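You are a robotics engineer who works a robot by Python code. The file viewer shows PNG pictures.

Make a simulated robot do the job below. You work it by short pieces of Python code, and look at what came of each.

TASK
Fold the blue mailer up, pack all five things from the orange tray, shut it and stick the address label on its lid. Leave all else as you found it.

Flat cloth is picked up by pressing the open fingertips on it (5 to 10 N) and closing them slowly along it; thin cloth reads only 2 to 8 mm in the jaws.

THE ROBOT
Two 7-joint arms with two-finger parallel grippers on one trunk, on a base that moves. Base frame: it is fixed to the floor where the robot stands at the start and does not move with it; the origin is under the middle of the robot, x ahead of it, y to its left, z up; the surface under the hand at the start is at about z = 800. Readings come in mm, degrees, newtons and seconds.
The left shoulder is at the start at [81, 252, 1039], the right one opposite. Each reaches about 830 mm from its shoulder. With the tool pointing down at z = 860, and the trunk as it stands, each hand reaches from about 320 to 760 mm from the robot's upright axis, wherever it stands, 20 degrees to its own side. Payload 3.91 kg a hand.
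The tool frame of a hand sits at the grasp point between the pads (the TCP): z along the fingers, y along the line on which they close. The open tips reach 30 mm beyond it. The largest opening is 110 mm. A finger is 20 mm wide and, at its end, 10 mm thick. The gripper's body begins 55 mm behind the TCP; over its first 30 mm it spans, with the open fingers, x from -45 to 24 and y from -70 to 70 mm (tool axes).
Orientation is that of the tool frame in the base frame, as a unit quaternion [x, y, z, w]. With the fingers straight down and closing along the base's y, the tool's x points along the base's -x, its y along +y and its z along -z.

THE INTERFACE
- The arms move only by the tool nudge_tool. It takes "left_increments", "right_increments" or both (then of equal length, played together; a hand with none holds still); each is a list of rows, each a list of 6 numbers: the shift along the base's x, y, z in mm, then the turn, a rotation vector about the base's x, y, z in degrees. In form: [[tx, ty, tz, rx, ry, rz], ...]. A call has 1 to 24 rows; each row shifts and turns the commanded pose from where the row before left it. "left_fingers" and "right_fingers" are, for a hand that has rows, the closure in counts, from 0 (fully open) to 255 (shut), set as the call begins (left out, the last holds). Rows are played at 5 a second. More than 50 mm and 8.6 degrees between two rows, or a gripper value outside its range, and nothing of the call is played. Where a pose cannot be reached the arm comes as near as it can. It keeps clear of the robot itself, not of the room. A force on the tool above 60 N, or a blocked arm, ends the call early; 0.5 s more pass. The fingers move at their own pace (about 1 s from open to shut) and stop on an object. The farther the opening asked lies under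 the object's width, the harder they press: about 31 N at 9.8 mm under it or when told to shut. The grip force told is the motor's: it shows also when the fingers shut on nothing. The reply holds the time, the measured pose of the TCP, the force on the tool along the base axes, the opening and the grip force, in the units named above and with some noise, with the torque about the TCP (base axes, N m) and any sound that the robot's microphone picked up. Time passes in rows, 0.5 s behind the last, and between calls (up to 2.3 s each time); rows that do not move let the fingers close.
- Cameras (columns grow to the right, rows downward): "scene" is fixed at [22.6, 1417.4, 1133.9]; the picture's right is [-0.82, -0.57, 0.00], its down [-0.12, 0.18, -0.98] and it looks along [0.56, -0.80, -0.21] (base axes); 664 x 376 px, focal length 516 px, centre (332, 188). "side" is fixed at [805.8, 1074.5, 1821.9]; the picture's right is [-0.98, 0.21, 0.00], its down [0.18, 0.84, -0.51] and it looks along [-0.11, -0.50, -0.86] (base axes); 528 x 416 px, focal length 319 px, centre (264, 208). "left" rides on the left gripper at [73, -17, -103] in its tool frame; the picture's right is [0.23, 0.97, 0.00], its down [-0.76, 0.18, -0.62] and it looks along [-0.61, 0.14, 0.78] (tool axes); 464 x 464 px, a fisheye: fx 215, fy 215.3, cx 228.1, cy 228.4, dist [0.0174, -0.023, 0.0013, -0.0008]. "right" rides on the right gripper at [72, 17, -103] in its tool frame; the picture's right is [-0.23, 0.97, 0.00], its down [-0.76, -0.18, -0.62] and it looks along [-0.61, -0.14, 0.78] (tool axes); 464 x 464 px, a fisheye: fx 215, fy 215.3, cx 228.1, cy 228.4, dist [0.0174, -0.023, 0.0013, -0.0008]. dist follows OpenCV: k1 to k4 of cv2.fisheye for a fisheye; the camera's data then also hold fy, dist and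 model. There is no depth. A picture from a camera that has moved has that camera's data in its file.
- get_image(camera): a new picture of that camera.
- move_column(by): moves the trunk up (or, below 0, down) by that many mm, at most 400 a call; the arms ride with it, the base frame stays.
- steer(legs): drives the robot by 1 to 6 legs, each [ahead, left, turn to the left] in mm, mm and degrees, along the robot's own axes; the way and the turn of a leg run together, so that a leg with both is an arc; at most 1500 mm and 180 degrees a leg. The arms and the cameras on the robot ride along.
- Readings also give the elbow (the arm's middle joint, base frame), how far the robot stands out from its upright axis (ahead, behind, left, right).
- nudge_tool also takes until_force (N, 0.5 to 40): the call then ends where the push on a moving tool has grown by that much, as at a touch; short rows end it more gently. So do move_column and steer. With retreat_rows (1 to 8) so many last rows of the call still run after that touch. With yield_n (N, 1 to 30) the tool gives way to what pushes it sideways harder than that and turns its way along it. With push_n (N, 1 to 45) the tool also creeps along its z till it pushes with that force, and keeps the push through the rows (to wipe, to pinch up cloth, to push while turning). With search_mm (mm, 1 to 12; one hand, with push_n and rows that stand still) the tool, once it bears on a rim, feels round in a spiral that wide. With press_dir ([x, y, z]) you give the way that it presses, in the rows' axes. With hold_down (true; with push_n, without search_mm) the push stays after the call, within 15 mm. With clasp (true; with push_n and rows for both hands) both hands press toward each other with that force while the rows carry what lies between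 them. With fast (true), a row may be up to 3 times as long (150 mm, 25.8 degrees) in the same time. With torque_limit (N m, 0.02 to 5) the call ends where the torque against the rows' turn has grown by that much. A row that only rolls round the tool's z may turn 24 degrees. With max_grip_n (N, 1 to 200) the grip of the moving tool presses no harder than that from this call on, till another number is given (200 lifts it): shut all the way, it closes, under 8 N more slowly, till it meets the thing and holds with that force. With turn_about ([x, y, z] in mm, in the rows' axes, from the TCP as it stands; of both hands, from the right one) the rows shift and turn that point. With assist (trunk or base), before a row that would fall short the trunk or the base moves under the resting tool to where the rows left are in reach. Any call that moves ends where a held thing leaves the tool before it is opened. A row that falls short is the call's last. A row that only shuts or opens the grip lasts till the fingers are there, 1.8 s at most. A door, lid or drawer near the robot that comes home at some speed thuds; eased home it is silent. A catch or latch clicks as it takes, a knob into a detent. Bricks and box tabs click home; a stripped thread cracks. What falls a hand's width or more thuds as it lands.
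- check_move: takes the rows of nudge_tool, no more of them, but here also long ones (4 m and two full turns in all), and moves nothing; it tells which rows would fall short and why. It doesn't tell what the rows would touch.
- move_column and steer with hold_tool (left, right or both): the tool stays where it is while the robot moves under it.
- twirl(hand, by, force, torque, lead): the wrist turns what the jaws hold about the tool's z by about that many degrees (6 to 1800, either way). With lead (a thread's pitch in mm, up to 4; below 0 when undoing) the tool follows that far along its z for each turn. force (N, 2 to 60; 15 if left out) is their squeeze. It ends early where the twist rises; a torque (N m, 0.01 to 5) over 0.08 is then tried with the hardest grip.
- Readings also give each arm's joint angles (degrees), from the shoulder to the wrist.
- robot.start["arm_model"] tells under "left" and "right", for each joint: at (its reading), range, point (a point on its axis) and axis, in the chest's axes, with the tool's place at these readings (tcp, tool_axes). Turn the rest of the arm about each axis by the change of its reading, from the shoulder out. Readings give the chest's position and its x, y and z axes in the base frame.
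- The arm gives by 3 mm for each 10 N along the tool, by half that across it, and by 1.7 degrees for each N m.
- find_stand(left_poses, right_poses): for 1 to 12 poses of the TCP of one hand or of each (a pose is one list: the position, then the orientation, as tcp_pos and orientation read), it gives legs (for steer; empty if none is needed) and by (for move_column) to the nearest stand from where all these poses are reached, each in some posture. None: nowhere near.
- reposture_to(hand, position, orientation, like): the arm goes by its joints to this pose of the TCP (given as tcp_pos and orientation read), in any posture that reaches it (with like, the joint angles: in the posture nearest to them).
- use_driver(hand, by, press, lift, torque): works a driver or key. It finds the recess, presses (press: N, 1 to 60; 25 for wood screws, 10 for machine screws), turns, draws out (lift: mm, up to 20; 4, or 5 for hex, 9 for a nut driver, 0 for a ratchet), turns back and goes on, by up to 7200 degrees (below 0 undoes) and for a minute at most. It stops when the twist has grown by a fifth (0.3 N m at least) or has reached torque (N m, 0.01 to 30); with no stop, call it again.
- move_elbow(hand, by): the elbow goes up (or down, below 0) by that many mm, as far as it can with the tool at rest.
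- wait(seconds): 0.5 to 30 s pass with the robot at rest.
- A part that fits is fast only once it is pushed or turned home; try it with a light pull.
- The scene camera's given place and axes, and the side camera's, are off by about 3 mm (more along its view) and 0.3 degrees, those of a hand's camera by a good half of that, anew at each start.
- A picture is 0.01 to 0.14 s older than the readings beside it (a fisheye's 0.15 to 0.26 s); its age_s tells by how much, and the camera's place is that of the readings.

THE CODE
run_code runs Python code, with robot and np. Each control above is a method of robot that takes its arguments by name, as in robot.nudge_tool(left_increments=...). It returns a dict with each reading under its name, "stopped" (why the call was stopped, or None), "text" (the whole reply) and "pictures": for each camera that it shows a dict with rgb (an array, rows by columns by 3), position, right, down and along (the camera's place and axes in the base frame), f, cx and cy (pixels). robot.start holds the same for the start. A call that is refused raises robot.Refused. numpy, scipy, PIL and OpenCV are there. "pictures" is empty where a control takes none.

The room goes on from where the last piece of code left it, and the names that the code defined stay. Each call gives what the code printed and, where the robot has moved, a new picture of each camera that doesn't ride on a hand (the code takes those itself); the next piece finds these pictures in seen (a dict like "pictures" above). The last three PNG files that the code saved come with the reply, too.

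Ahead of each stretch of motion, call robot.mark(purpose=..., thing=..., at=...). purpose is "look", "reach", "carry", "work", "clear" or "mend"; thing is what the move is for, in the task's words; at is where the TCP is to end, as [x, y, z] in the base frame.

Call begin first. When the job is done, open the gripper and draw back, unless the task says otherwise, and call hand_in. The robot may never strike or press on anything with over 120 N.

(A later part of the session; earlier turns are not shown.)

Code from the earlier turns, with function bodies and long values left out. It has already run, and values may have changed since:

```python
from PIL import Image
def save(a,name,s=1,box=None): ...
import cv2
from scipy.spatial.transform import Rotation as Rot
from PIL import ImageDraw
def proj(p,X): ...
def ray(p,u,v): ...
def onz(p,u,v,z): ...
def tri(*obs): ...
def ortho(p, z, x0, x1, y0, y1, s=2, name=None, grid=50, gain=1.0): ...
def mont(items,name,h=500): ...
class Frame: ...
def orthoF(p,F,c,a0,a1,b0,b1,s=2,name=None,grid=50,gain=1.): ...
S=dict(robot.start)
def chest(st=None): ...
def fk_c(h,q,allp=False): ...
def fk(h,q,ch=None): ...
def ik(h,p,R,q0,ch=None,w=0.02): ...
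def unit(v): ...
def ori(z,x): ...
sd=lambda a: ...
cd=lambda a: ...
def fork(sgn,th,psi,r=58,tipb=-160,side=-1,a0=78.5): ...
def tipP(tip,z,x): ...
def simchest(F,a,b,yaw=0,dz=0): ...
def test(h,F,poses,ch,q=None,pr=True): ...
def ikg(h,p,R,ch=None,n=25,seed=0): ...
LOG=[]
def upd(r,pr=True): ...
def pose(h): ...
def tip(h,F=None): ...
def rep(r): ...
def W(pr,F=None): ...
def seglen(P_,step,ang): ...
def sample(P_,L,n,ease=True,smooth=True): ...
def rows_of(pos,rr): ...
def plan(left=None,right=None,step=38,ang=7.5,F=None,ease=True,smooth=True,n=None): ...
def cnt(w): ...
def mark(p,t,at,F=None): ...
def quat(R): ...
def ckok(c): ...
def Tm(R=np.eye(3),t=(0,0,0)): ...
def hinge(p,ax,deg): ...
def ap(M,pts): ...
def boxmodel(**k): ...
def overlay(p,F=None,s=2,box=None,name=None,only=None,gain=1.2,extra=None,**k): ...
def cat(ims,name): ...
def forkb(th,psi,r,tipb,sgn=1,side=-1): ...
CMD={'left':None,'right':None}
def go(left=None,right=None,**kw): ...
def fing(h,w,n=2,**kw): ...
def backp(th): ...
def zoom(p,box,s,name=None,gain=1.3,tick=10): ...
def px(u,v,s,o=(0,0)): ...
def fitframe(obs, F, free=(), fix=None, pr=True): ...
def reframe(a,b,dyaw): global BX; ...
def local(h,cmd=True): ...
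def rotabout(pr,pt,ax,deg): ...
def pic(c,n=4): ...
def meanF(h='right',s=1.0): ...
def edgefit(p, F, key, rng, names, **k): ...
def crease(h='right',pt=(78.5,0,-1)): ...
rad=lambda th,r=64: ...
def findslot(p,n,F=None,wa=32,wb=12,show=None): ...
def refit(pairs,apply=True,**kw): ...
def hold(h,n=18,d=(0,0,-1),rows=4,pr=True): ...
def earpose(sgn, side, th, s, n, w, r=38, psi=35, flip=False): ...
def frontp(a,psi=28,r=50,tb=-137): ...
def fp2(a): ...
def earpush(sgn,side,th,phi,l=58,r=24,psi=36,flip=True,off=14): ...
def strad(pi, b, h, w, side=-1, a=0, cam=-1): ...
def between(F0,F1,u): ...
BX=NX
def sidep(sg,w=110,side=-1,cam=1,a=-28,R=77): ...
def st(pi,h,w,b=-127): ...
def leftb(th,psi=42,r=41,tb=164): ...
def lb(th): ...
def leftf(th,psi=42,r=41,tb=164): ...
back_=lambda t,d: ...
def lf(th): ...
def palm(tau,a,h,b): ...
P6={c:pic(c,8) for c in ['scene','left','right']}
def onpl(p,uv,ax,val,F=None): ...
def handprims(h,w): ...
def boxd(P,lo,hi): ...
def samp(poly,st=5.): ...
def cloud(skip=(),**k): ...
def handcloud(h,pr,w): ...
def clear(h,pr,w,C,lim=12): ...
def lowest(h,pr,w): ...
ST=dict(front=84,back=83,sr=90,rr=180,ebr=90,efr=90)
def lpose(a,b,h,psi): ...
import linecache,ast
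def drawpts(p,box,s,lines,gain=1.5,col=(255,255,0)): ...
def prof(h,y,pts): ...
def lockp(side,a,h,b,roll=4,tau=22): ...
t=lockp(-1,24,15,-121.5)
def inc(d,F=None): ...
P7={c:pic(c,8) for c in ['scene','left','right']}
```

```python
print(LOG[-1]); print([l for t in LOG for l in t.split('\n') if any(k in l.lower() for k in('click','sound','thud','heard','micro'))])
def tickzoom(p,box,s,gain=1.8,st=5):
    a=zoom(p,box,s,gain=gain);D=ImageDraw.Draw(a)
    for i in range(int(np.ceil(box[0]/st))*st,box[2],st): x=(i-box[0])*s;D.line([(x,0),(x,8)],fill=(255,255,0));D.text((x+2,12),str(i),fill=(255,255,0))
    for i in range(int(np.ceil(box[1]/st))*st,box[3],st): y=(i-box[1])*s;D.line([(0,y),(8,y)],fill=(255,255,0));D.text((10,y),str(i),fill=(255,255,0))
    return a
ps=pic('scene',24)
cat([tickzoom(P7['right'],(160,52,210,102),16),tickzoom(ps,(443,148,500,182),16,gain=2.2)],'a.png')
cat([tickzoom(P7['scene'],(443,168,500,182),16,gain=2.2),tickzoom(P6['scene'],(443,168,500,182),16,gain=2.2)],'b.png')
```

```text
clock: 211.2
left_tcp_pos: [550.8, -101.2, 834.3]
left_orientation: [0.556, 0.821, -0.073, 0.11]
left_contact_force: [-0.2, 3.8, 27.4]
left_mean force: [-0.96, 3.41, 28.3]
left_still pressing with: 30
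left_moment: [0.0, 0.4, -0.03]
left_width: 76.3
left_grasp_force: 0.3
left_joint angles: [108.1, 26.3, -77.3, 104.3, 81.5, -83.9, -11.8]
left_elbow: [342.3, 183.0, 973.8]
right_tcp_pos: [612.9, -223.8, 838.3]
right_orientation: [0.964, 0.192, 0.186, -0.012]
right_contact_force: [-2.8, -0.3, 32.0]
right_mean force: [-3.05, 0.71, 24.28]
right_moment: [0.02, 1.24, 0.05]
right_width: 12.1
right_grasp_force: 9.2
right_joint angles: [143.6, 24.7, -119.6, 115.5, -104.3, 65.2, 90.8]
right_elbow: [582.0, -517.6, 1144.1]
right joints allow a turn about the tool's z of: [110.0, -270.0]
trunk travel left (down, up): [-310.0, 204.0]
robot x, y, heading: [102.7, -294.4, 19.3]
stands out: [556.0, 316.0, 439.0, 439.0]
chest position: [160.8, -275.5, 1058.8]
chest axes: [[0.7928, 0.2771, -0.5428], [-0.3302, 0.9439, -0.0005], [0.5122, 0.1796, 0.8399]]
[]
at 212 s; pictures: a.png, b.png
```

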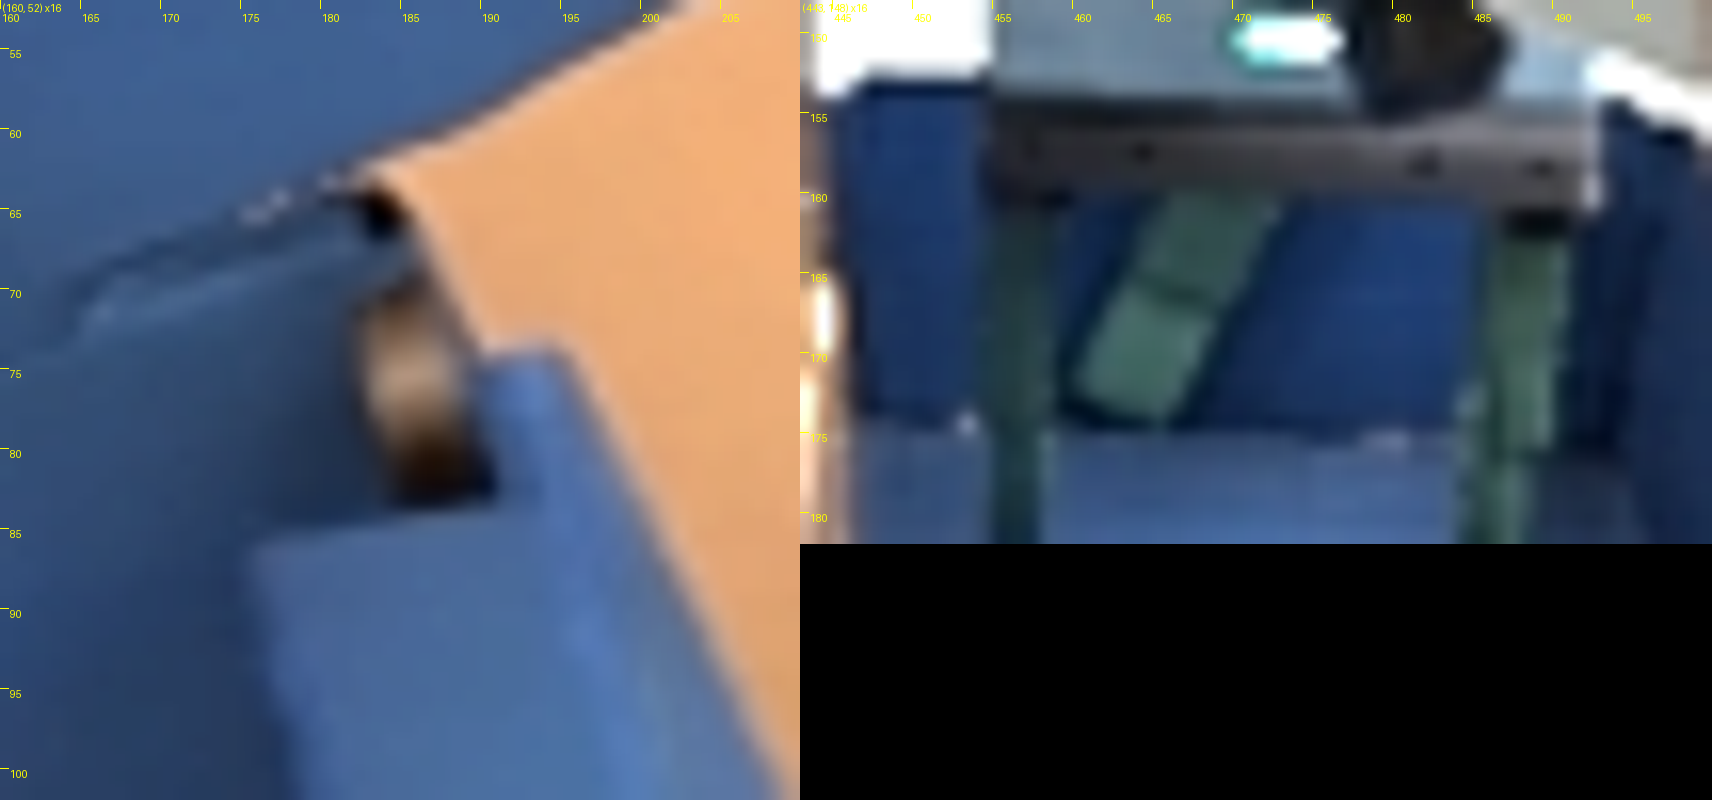

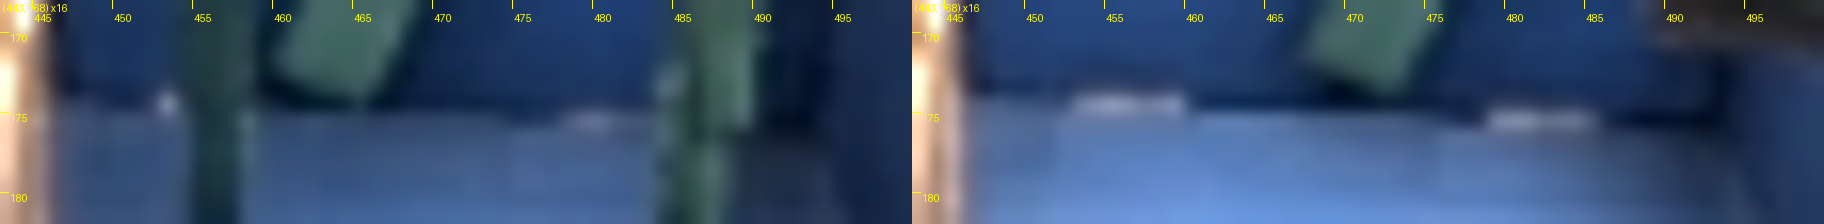

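```python
pa,pb=P6['right'],P7['right']
pts={'strip in':((166,44.3),(175.5,86)),'strip out':((182,42.3),(193,83.3)),'outer top corner':((184,35.3),(195,73.5)),'bw top inner':((172,32),(181.5,67)),'bw top outer':((175.5,29),(185,63.5)),'lid hinge end':((158,35.5),(165,72))}
def tri2(obs):
    A=np.zeros((3,3));b=np.zeros(3)
    for p,uv in obs:
        d=ray(p,uv[0]-.5,uv[1]-.5);M=np.eye(3)-np.outer(d,d);A+=M;b+=M@np.array(p['position'],float)
    return np.linalg.solve(A,b)
for n,(u1,u2) in pts.items():
    print(n,'tri',BX.l(tri2([(pa,u1),(pb,u2)])).round(1),'| h=75:',onpl(pa,u1,2,75).round(1),onpl(pb,u2,2,75).round(1))
print(BX.l(pb['position']))
overlay(pb,s=3,box=(100,0,330,270),gain=1.6,name='a.png',only=['base','sr','ir','back','lid','dr'],**ST);
overlay(P7['left'],s=2,gain=1.6,name='b.png',**ST);
```

```text
strip in tri [  79.7 -112.4   74.2] | h=75: [  79.3 -114.2   75. ] [  79. -111.   75.]
strip out tri [  80.4 -119.    70.2] | h=75: [  77.3 -121.4   75. ] [  78. -118.   75.]
outer top corner tri [  85.6 -120.5   68.8] | h=75: [  81.2 -122.8   75. ] [  82.2 -119.7   75. ]
bw top inner tri [  91.2 -115.1   68. ] | h=75: [  85.9 -117.8   75. ] [  87.1 -115.    75. ]
bw top outer tri [  92.7 -117.    67.8] | h=75: [  87.1 -119.7   75. ] [  88.3 -116.6   75. ]
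lid hinge end tri [  89.1 -108.7   72.1] | h=75: [  86.9 -111.1   75. ] [  87.2 -107.9   75. ]
[  41.7263658  -127.36951583  158.5       ]
at 212 s; pictures: a.png, b.png
```

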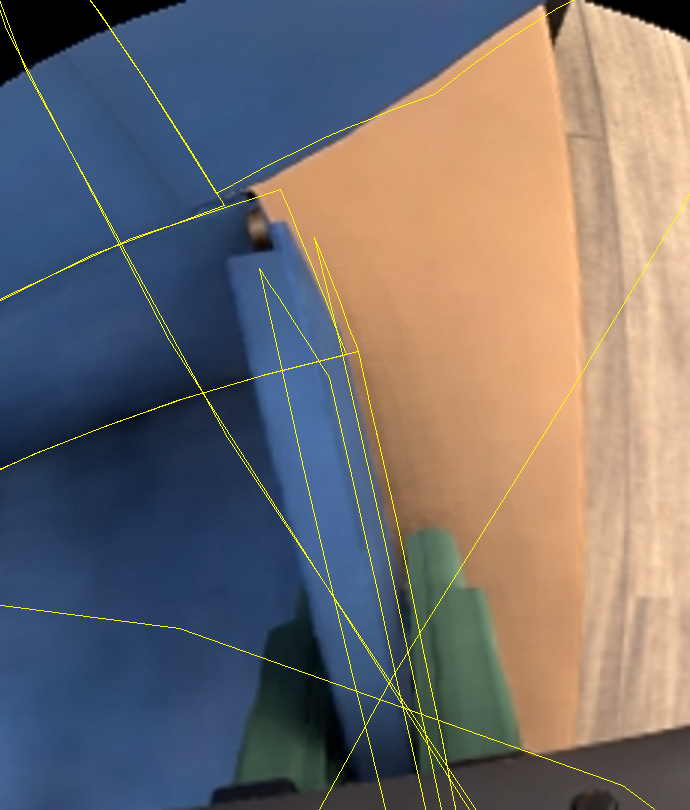

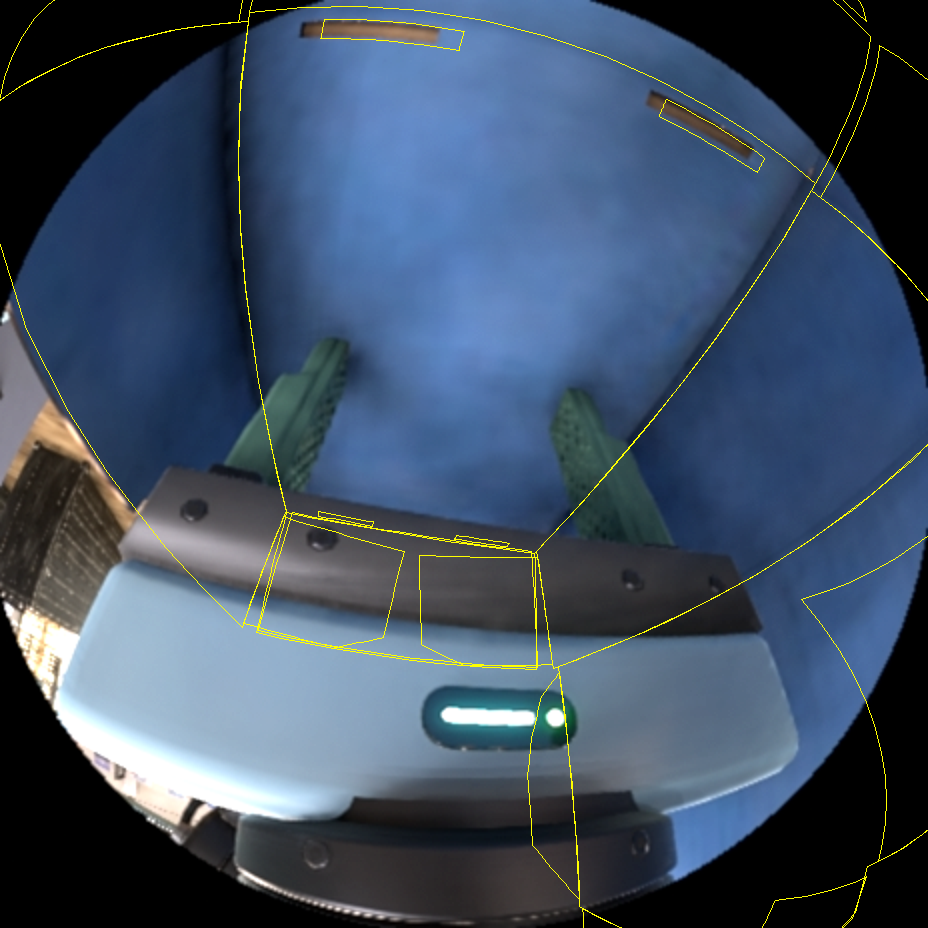

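```python
pl=pic('left',24)
def stretch(I,lo=1,hi=99):
    a=np.array(I).astype(float);l,h=np.percentile(a,[lo,hi]);return Image.fromarray(np.clip((a-l)/(h-l)*255,0,255).astype('uint8'))
I=orthoF(pl,BX,0,-95,95,100,135,s=9,grid=0);I=stretch(I);I=I.rotate(-90,expand=True);I.save('a.png')
# profiles across b
def profb(p,a0,a1,bs,h=0):
    A,Bb=np.meshgrid(np.linspace(a0,a1,30),bs);uv=proj(p,BX.w(np.stack([A,Bb,np.full_like(A,h)],-1))).astype('float32')
    return cv2.remap(p['rgb'].astype('float32'),uv[...,0],uv[...,1],cv2.INTER_CUBIC).mean(1)
bs=np.arange(108,130,0.5)
for a0,a1 in[(-55,-40),(28,45)]:
    v=profb(pl,a0,a1,bs);print(a0,a1);print([(float(b),int(x[0]),int(x[2])) for b,x in zip(bs,v)])
print(BX.l(pl['position']))
```

```text
-55 -40
[(108.0, 55, 110), (108.5, 55, 110), (109.0, 55, 110), (109.5, 55, 111), (110.0, 55, 111), (110.5, 55, 111), (111.0, 55, 111), (111.5, 55, 111), (112.0, 55, 111), (112.5, 56, 110), (113.0, 59, 107), (113.5, 65, 98), (114.0, 71, 80), (114.5, 76, 64), (115.0, 83, 55), (115.5, 89, 54), (116.0, 92, 56), (116.5, 90, 54), (117.0, 82, 48), (117.5, 70, 41), (118.0, 57, 41), (118.5, 55, 58), (119.0, 59, 84), (119.5, 56, 98), (120.0, 51, 101), (120.5, 48, 101), (121.0, 46, 99), (121.5, 45, 98), (122.0, 44, 95), (122.5, 43, 94), (123.0, 45, 94), (123.5, 48, 95), (124.0, 48, 96), (124.5, 51, 100), (125.0, 27, 53), (125.5, 1, 3), (126.0, -1, -2), (126.5, 0, 0), (127.0, 0, 0), (127.5, 0, 0), (128.0, 0, 0), (128.5, 0, 0), (129.0, 0, 0), (129.5, 0, 0)]
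28 45
[(108.0, 34, 76), (108.5, 34, 76), (109.0, 34, 75), (109.5, 34, 75), (110.0, 34, 75), (110.5, 33, 74), (111.0, 33, 73), (111.5, 33, 73), (112.0, 33, 73), (112.5, 34, 74), (113.0, 34, 74), (113.5, 35, 74), (114.0, 37, 72), (114.5, 41, 68), (115.0, 44, 56), (115.5, 45, 42), (116.0, 49, 34), (116.5, 53, 33), (117.0, 55, 34), (117.5, 55, 34), (118.0, 49, 31), (118.5, 41, 26), (119.0, 33, 26), (119.5, 32, 37), (120.0, 38, 56), (120.5, 38, 68), (121.0, 35, 70), (121.5, 33, 70), (122.0, 32, 70), (122.5, 31, 69), (123.0, 29, 67), (123.5, 29, 67), (124.0, 30, 68), (124.5, 32, 69), (125.0, 32, 69), (125.5, 31, 68), (126.0, 31, 68), (126.5, 31, 68), (127.0, 31, 69), (127.5, 32, 69), (128.0, 32, 70), (128.5, 32, 70), (129.0, 32, 70), (129.5, 32, 71)]
[-18.60690978 113.57648612 112.8       ]
at 212 s; pictures: a.png
```

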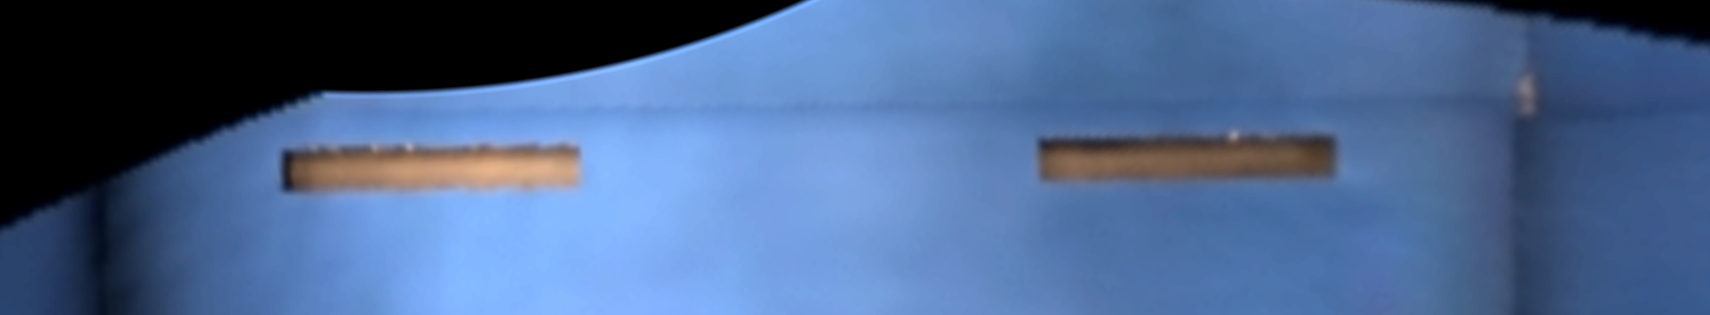

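```python
reframe(-2,0.5,1.2)
for h in CMD: CMD[h]=None
def incr(d,rv=(0,0,0),F=None):
    F=F or BX;return [float(x) for x in F.d(d)]+[float(x) for x in F.d(rv)]
upd(robot.nudge_tool(right_increments=[incr([0,0,8.5]),incr([0,-1.6,0],[-1.2,0,0.6]),incr([0,-1.6,0],[-1.2,0,0.6]),[0]*6,[0]*6],right_fingers=255,max_grip_n=15))
```

```text
t 213.0 stopped None
  left tip [ 1.4 10.   2.6] z [-0.01 -0.27 -0.96] F [-0.3  2.9 27.9] M [ 0.16  0.32 -0.04] w 76.3 g 0.3 q [108, 26, -77, 104, 82, -84, -12]
  right tip [  21.3 -121.4    7.5] z [ 0.36 -0.07 -0.93] F [-1.2 12.4 14.3] M [ 0.87  1.   -0.33] w 12.3 g 16.3 q [144, 24, -120, 116, -104, 66, 90]
  > right joints allow a turn about the tool's z of: [90.0, -270.0]
at 213 s; pictures: scene, side
```

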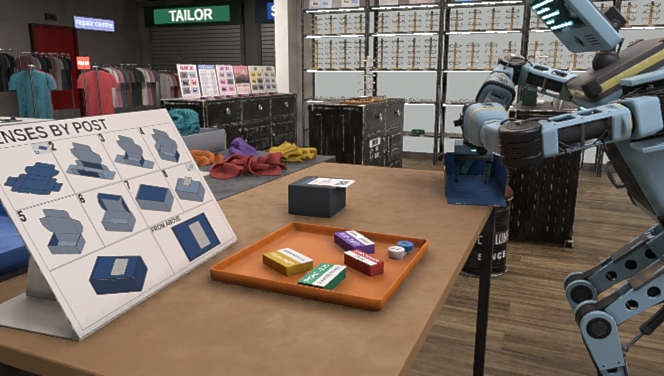

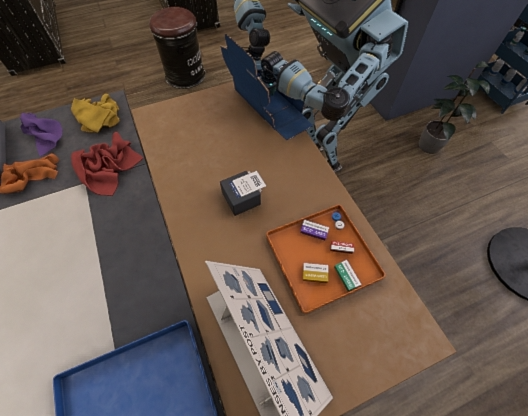

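```python
upd(robot.nudge_tool(right_increments=[[0]*6]*7,push_n=44,press_dir=[0,0,-1]));CMD['right']=None
print(S['right_mean force'])
P8={c:pic(c,12) for c in ['scene','right']}
cat([tickzoom(P8['right'],(160,52,210,102),16),tickzoom(P8['scene'],(443,148,500,182),16,gain=2.2)],'a.png')
```

```text
t 214.6 stopped None
  left tip [ 1.5 10.   2.6] z [-0.01 -0.27 -0.96] F [ 3.3  0.9 29.3] M [ 0.08  0.38 -0.06] w 76.3 g 0.9 q [108, 26, -77, 104, 82, -84, -12]
  right tip [  21.9 -120.3    7.2] z [ 0.36 -0.07 -0.93] F [-1.9  5.8 42. ] M [ 0.73  1.27 -0.39] w 12.8 g 17.3 q [143, 24, -119, 115, -104, 66, 90]
  > right joints allow a turn about the tool's z of: [110.0, -270.0]
[-4.58, 6.24, 37.31]
at 215 s; pictures: scene, side, a.png
```

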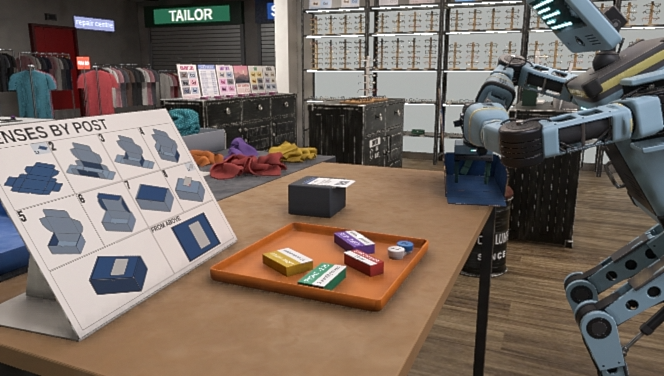

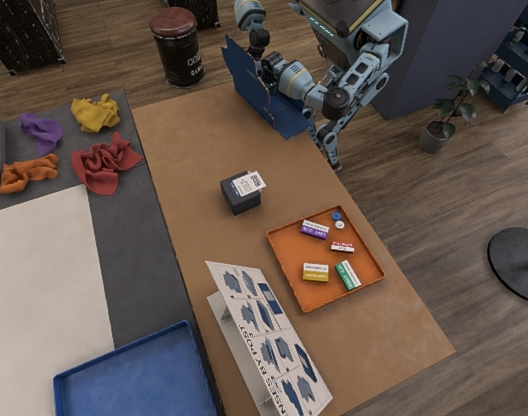

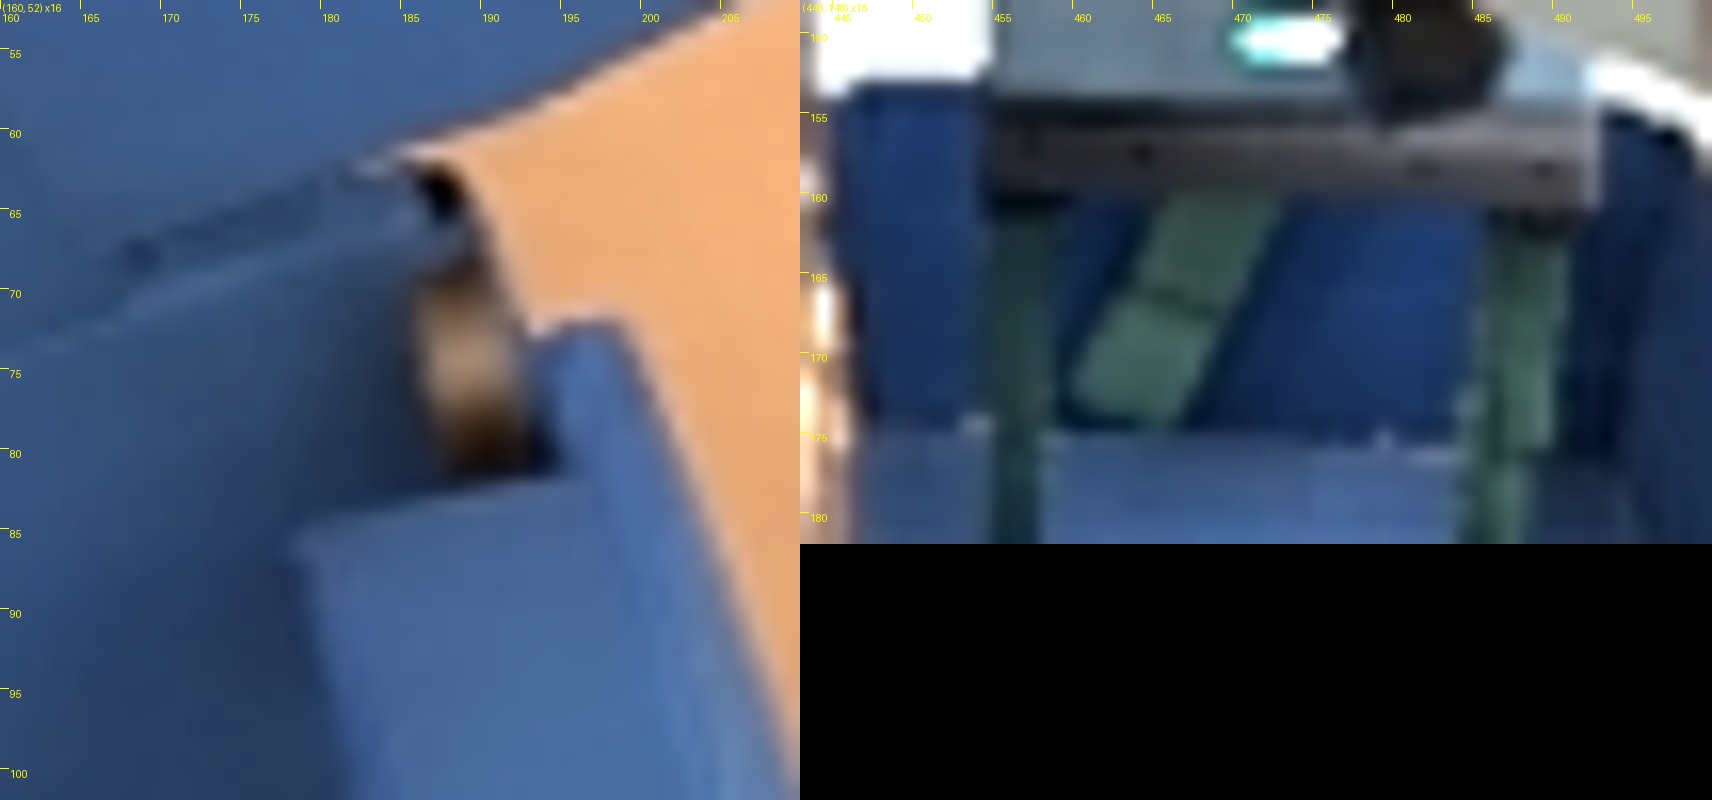

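```python
upd(robot.nudge_tool(right_increments=[[0]*6]*5,right_fingers=255,max_grip_n=4))
print(S['right_mean force'])
```

```text
t 216.1 stopped None
  left tip [1.5 9.9 2.6] z [-0.   -0.27 -0.96] F [ 2.8 -0.4 29.8] M [ 0.08  0.4  -0.03] w 76.3 g 0.2 q [108, 26, -77, 104, 82, -84, -12]
  right tip [  19.7 -119.7    4.6] z [ 0.34 -0.08 -0.94] F [-1.4  7.  39. ] M [ 0.32  1.86 -0.13] w 14.8 g 3.6 q [143, 24, -120, 114, -103, 67, 88]
  > right joints allow a turn about the tool's z of: [110.0, -270.0]
[-3.92, 5.5, 40.55]
at 216 s; pictures: scene, side
```

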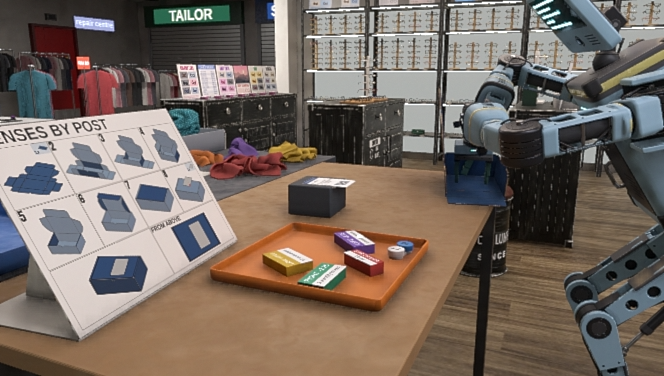

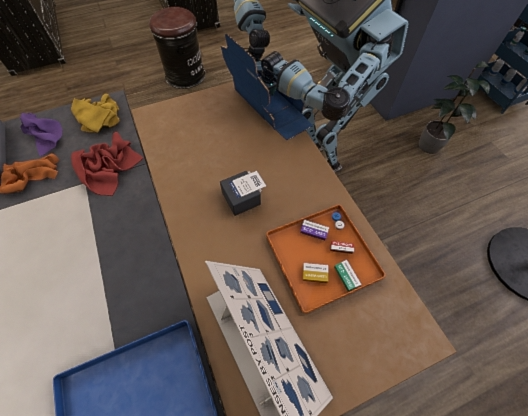

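```python
P9={c:pic(c,12) for c in ['scene','right']}
cat([tickzoom(P9['right'],(160,52,210,102),16),tickzoom(P9['scene'],(443,148,500,182),16,gain=2.2)],'a.png')
cat([zoom(P9['right'],(140,40,300,280),4.5,gain=1.8),zoom(P8['right'],(140,40,300,280),4.5,gain=1.8)],'b.png')
```

```text
at 216 s; pictures: a.png, b.png
```

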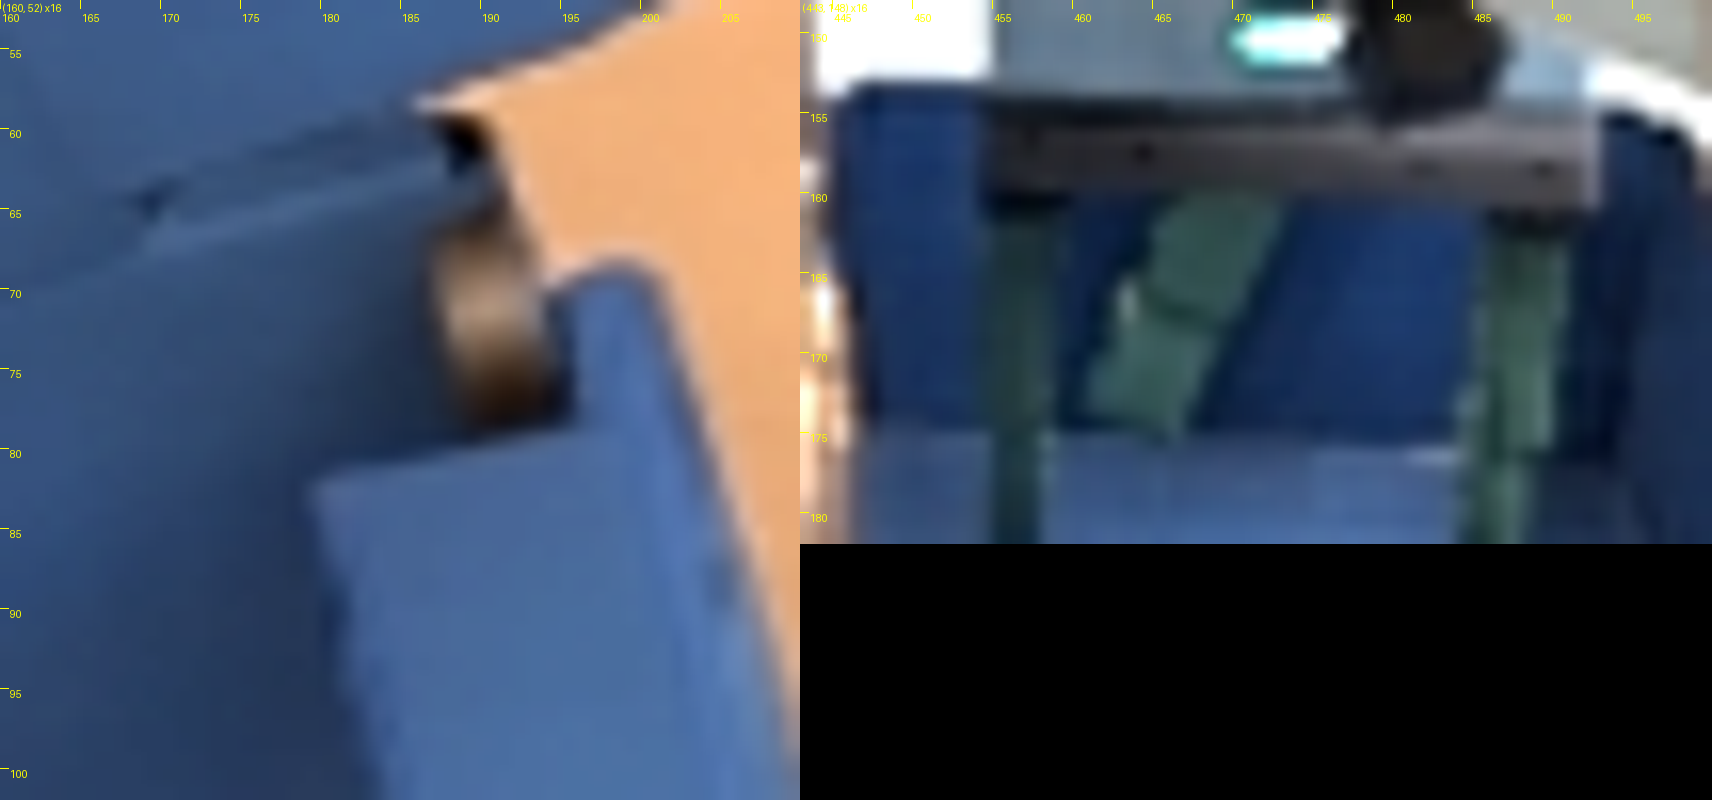

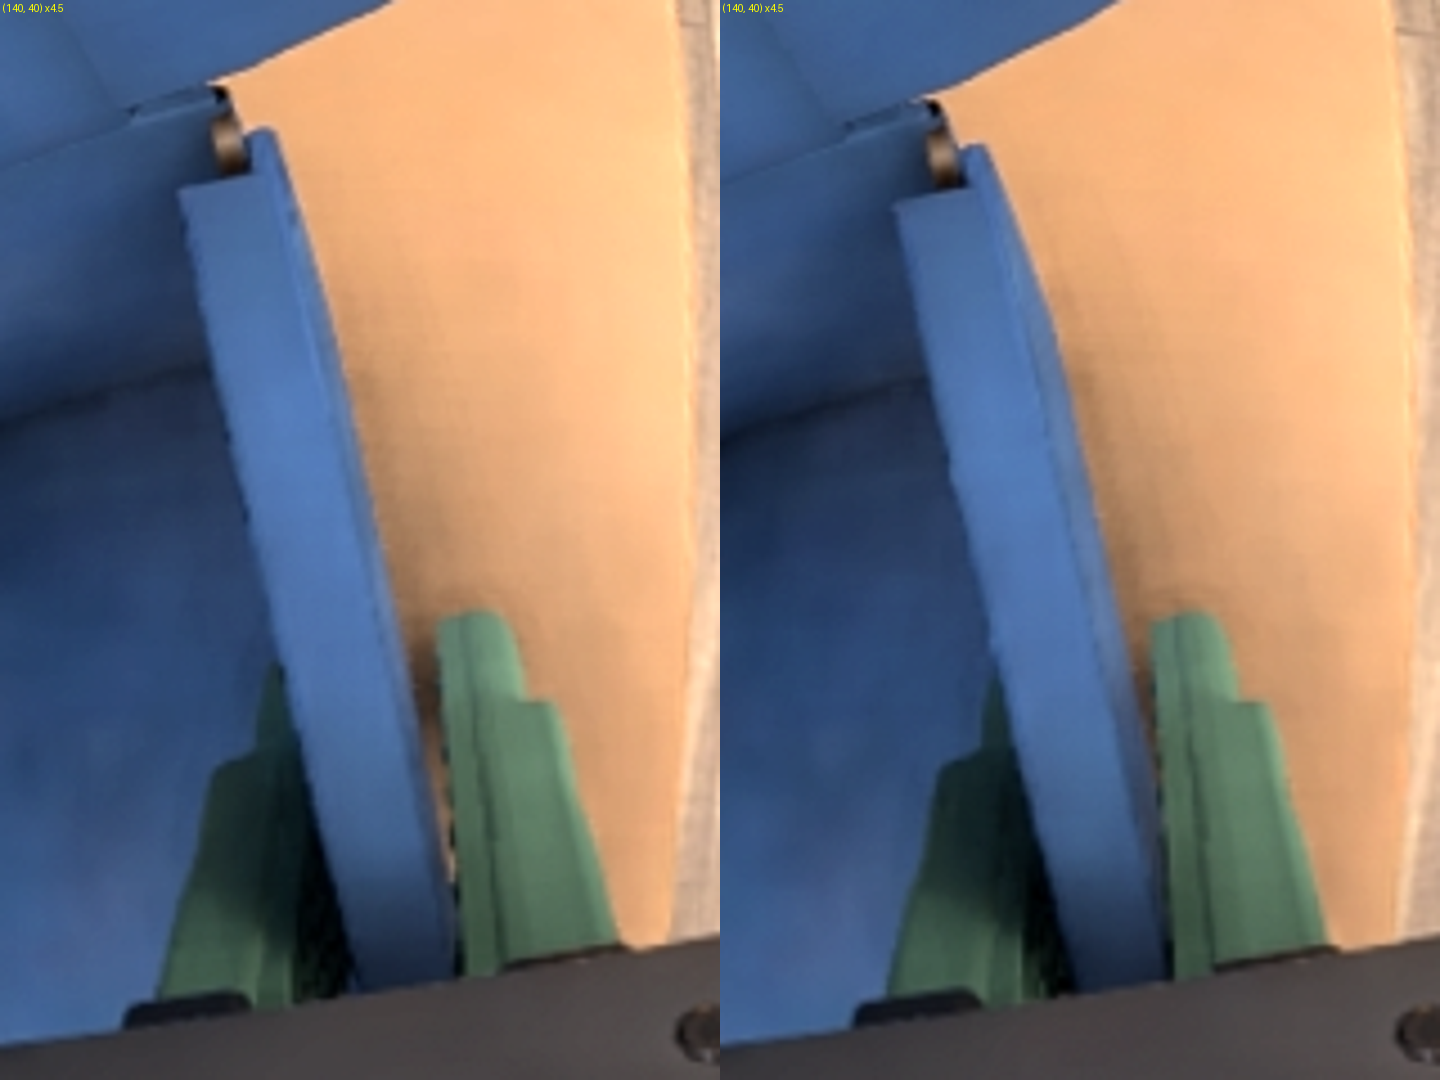

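```python
pl2=pic('left',12)
def slotc(p,a0,a1):
    bs=np.arange(108,126,0.25);v=profb(p,a0,a1,bs)[:,2];m=(np.median(v[:12])+v.min())/2;i=np.where(v<m)[0];i=i[bs[i]<122];return bs[i[0]],bs[i[-1]]
for p in(pl,pl2): print(slotc(p,-50,-40),slotc(p,32,45))
obs={'P7':(P7['right'],[(175.5,86),(191,83.5),(193,73.5),(183.5,65.5)]),'P8':(P8['right'],[(178,85),(195,81.7),(197.5,72),(187.5,64)]),'P9':(P9['right'],[(179.5,82.3),(196,78.6),(198.5,68.5),(189,61)])}
for k,(p,u) in obs.items(): print(k,[onpl(p,x,2,75)[:2].round(1).tolist() for x in u])
```

```text
(np.float64(117.25), np.float64(118.75)) (np.float64(114.0), np.float64(118.5))
(np.float64(116.0), np.float64(120.5)) (np.float64(115.25), np.float64(119.75))
P7 [[78.7, -113.2], [77.6, -119.4], [81.9, -121.1], [87.1, -118.2]]
P8 [[78.5, -113.8], [77.9, -120.6], [82.0, -122.5], [87.1, -119.3]]
P9 [[77.0, -114.6], [76.7, -121.1], [80.9, -122.8], [85.5, -119.9]]
at 216 s; pictures: none, as the robot has not moved
```

```python
for i in range(1,80):
    s_=''.join(linecache.getlines('code%d'%i))
    if 'def path(' in s_ and i<74:
        for nd in ast.parse(s_).body:
            if isinstance(nd,ast.FunctionDef) and nd.name=='path': last=ast.get_source_segment(s_,nd);print(i,last)
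exec(last,globals())
def aim(h):
    p,R=pose(h);F=np.array(S.get(h+'_contact_force'),float);M=np.array(S[h+'_moment'],float);z=R[:,2];Fa=(F@z)*z
    return p-0.3*Fa-0.15*(F-Fa),Rot.from_rotvec(-np.radians(1.7)*M).as_matrix()@R
p_,R_=aim('right');print(BX.l(p_+30*R_[:,2]),(BX.R.T@R_).round(3))
```

```text
9 def path(h,wps,start=None,F=None):
    P_=[start or pose(h)]+[W(w,F) for w in wps];return P_
18 def path(h,wps,start=None,F=None):
    return [start or CMD[h] or pose(h)]+[W(w,F) for w in wps]
[  23.36790997 -121.43541472   -5.85993977] [[ 0.919  0.     0.394]
 [ 0.038 -0.995 -0.089]
 [ 0.392  0.097 -0.915]]
at 216 s; pictures: none, as the robot has not moved
```

```python
CMD['right']=aim('right')
t=lockp(-1,28,18,-124.8,roll=9,tau=28)
go(right=[t],rw=0,max_grip_n=7,step=6,ang=3,still=1)
pr_=pic('right',8)
tickzoom(pr_,(165,62,235,132),12).save('a.png')
```

```text
t 217.4 stopped None
  left tip [2.2 8.2 2.8] z [-0.01 -0.27 -0.96] F [ 0.8 -2.4 29.2] M [-0.01  0.39 -0.13] w 76.3 g 0.6 q [108, 26, -77, 104, 82, -84, -12]
  right tip [  25.8 -122.9   11.9] z [ 0.42 -0.12 -0.9 ] F [-2.9 16.4  5.7] M [0.62 1.28 0.13] w 18.0 g 8.4 q [144, 23, -120, 117, -108, 69, 92]
  > right joints allow a turn about the tool's z of: [110.0, -270.0]
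at 219 s; pictures: scene, side, a.png
```

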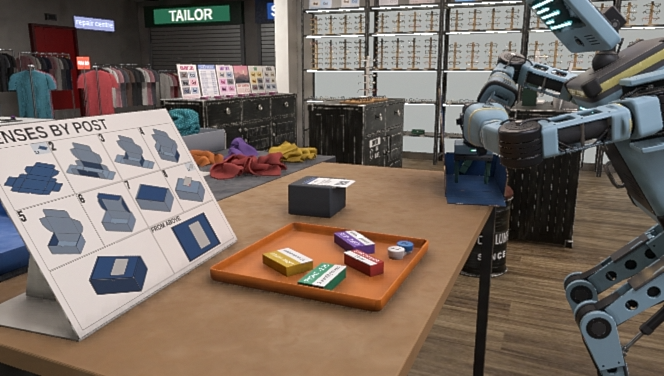

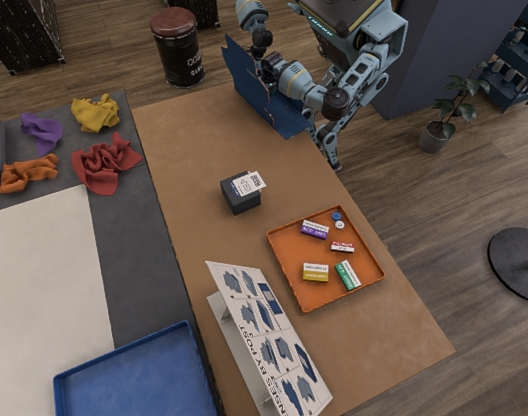

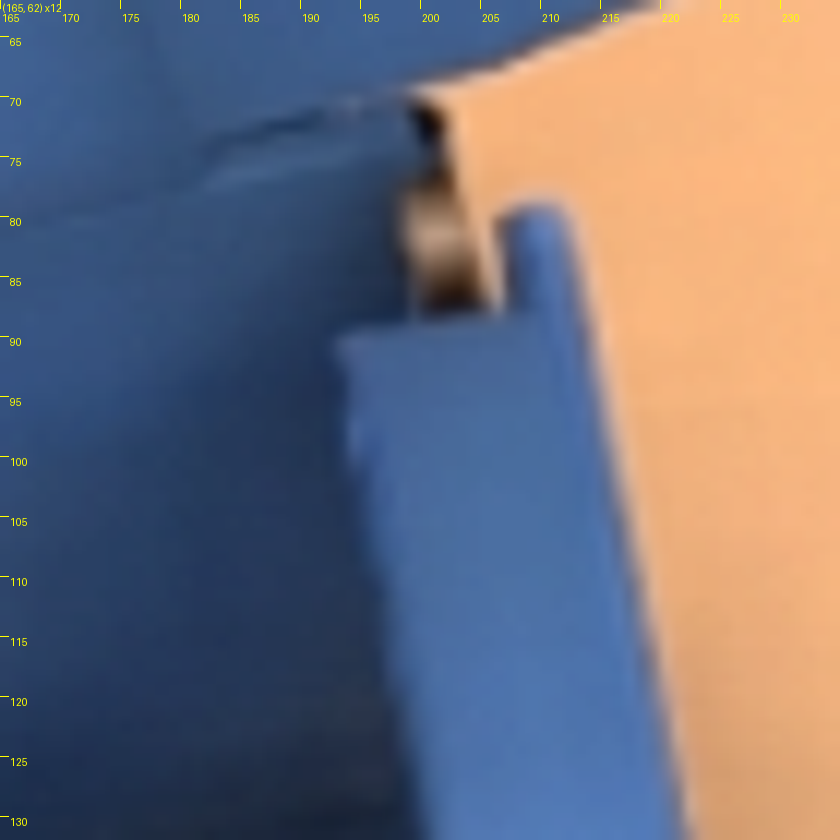

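```python
d=BX.d(unit([0.15,0,-1]))
upd(robot.nudge_tool(right_increments=[[0]*6]*7,push_n=40,press_dir=[float(x) for x in d]));CMD['right']=None
P9={c:pic(c,12) for c in ['scene','right']}
cat([tickzoom(P9['right'],(165,52,235,122),12),tickzoom(P9['scene'],(443,148,500,182),16,gain=2.2)],'a.png')
```

```text
t 222.2 stopped None
  left tip [2.3 7.9 2.8] z [-0.   -0.28 -0.96] F [ 5.8 -3.5 29. ] M [-0.03  0.41 -0.13] w 76.3 g 0.1 q [108, 26, -77, 104, 82, -83, -12]
  right tip [  25.7 -124.    11.5] z [ 0.43 -0.12 -0.9 ] F [-7.3  9.7 38.9] M [0.59 1.65 0.07] w 17.3 g 6.2 q [144, 23, -120, 117, -109, 69, 92]
  > right joints allow a turn about the tool's z of: [110.0, -280.0]
at 222 s; pictures: scene, side, a.png
```

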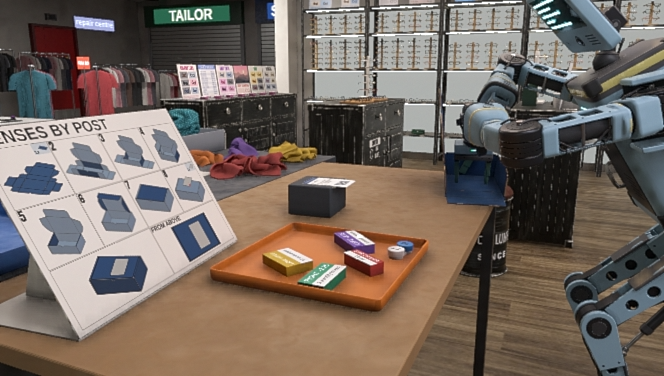

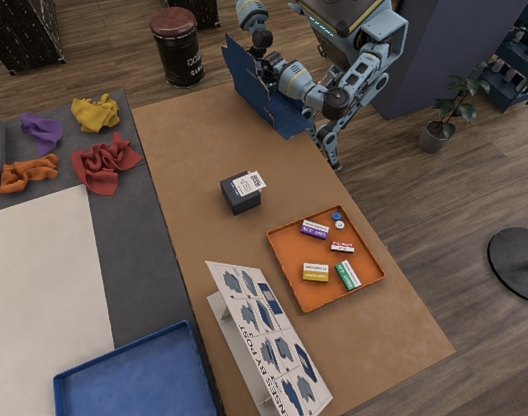

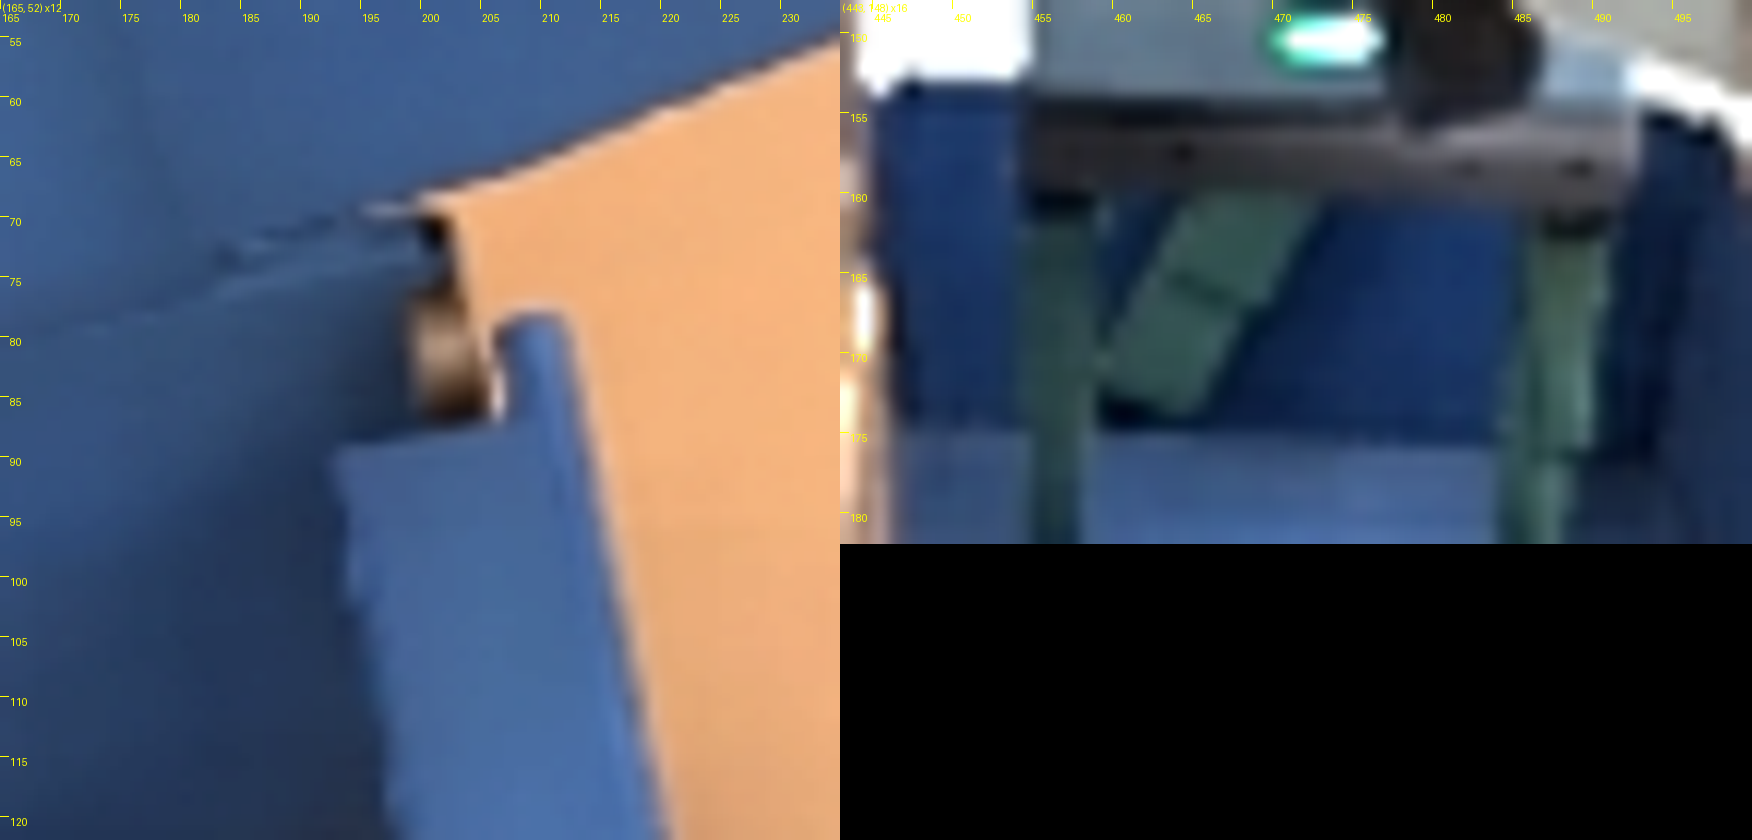

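```python
print([l for t in LOG for l in t.split('\n') if any(k in l.lower() for k in('click','sound','thud','heard','micro'))])
CMD['left']=aim('left')
t=lpose(2,-40,28,48);C=cloud(**ST);C['R']=handcloud('right',local('right',False),17);print(clear('left',t,76,C,20))
mark('look','tabs of the blue mailer',t[0])
go(left=[lpose(2,6,16,72),t],step=20)
pl=pic('left',16)
uv=proj(pl,BX.w([0,-115,0]));print(uv)
cat([zoom(pl,(0,0,464,464),1.5),zoom(pl,(int(uv[0])-95,int(uv[1])-30,int(uv[0])+95,int(uv[1])+60),6,gain=2.2)],'a.png')
```

```text
[]
['palm/front 18', 'palm/back 16', 'palm/lid 16', 'f-/R 18']
t 224.5 stopped None
  left tip [  1.1 -37.6  20.1] z [-0.01 -0.66 -0.75] F [-0.3  0.6  1. ] M [-0.01  0.05 -0.01] w 76.1 g 0.0 q [97, 31, -68, 107, 83, -64, -18]
  right tip [  25.6 -125.2   10.6] z [ 0.42 -0.12 -0.9 ] F [-8.8  8.2 38.5] M [0.54 1.91 0.09] w 17.3 g 6.8 q [144, 23, -120, 117, -109, 69, 92]
  > left joints allow a turn about the tool's z of: [150.0, -190.0]
[218.25177228 196.33827063]
at 225 s; pictures: scene, side, a.png
```

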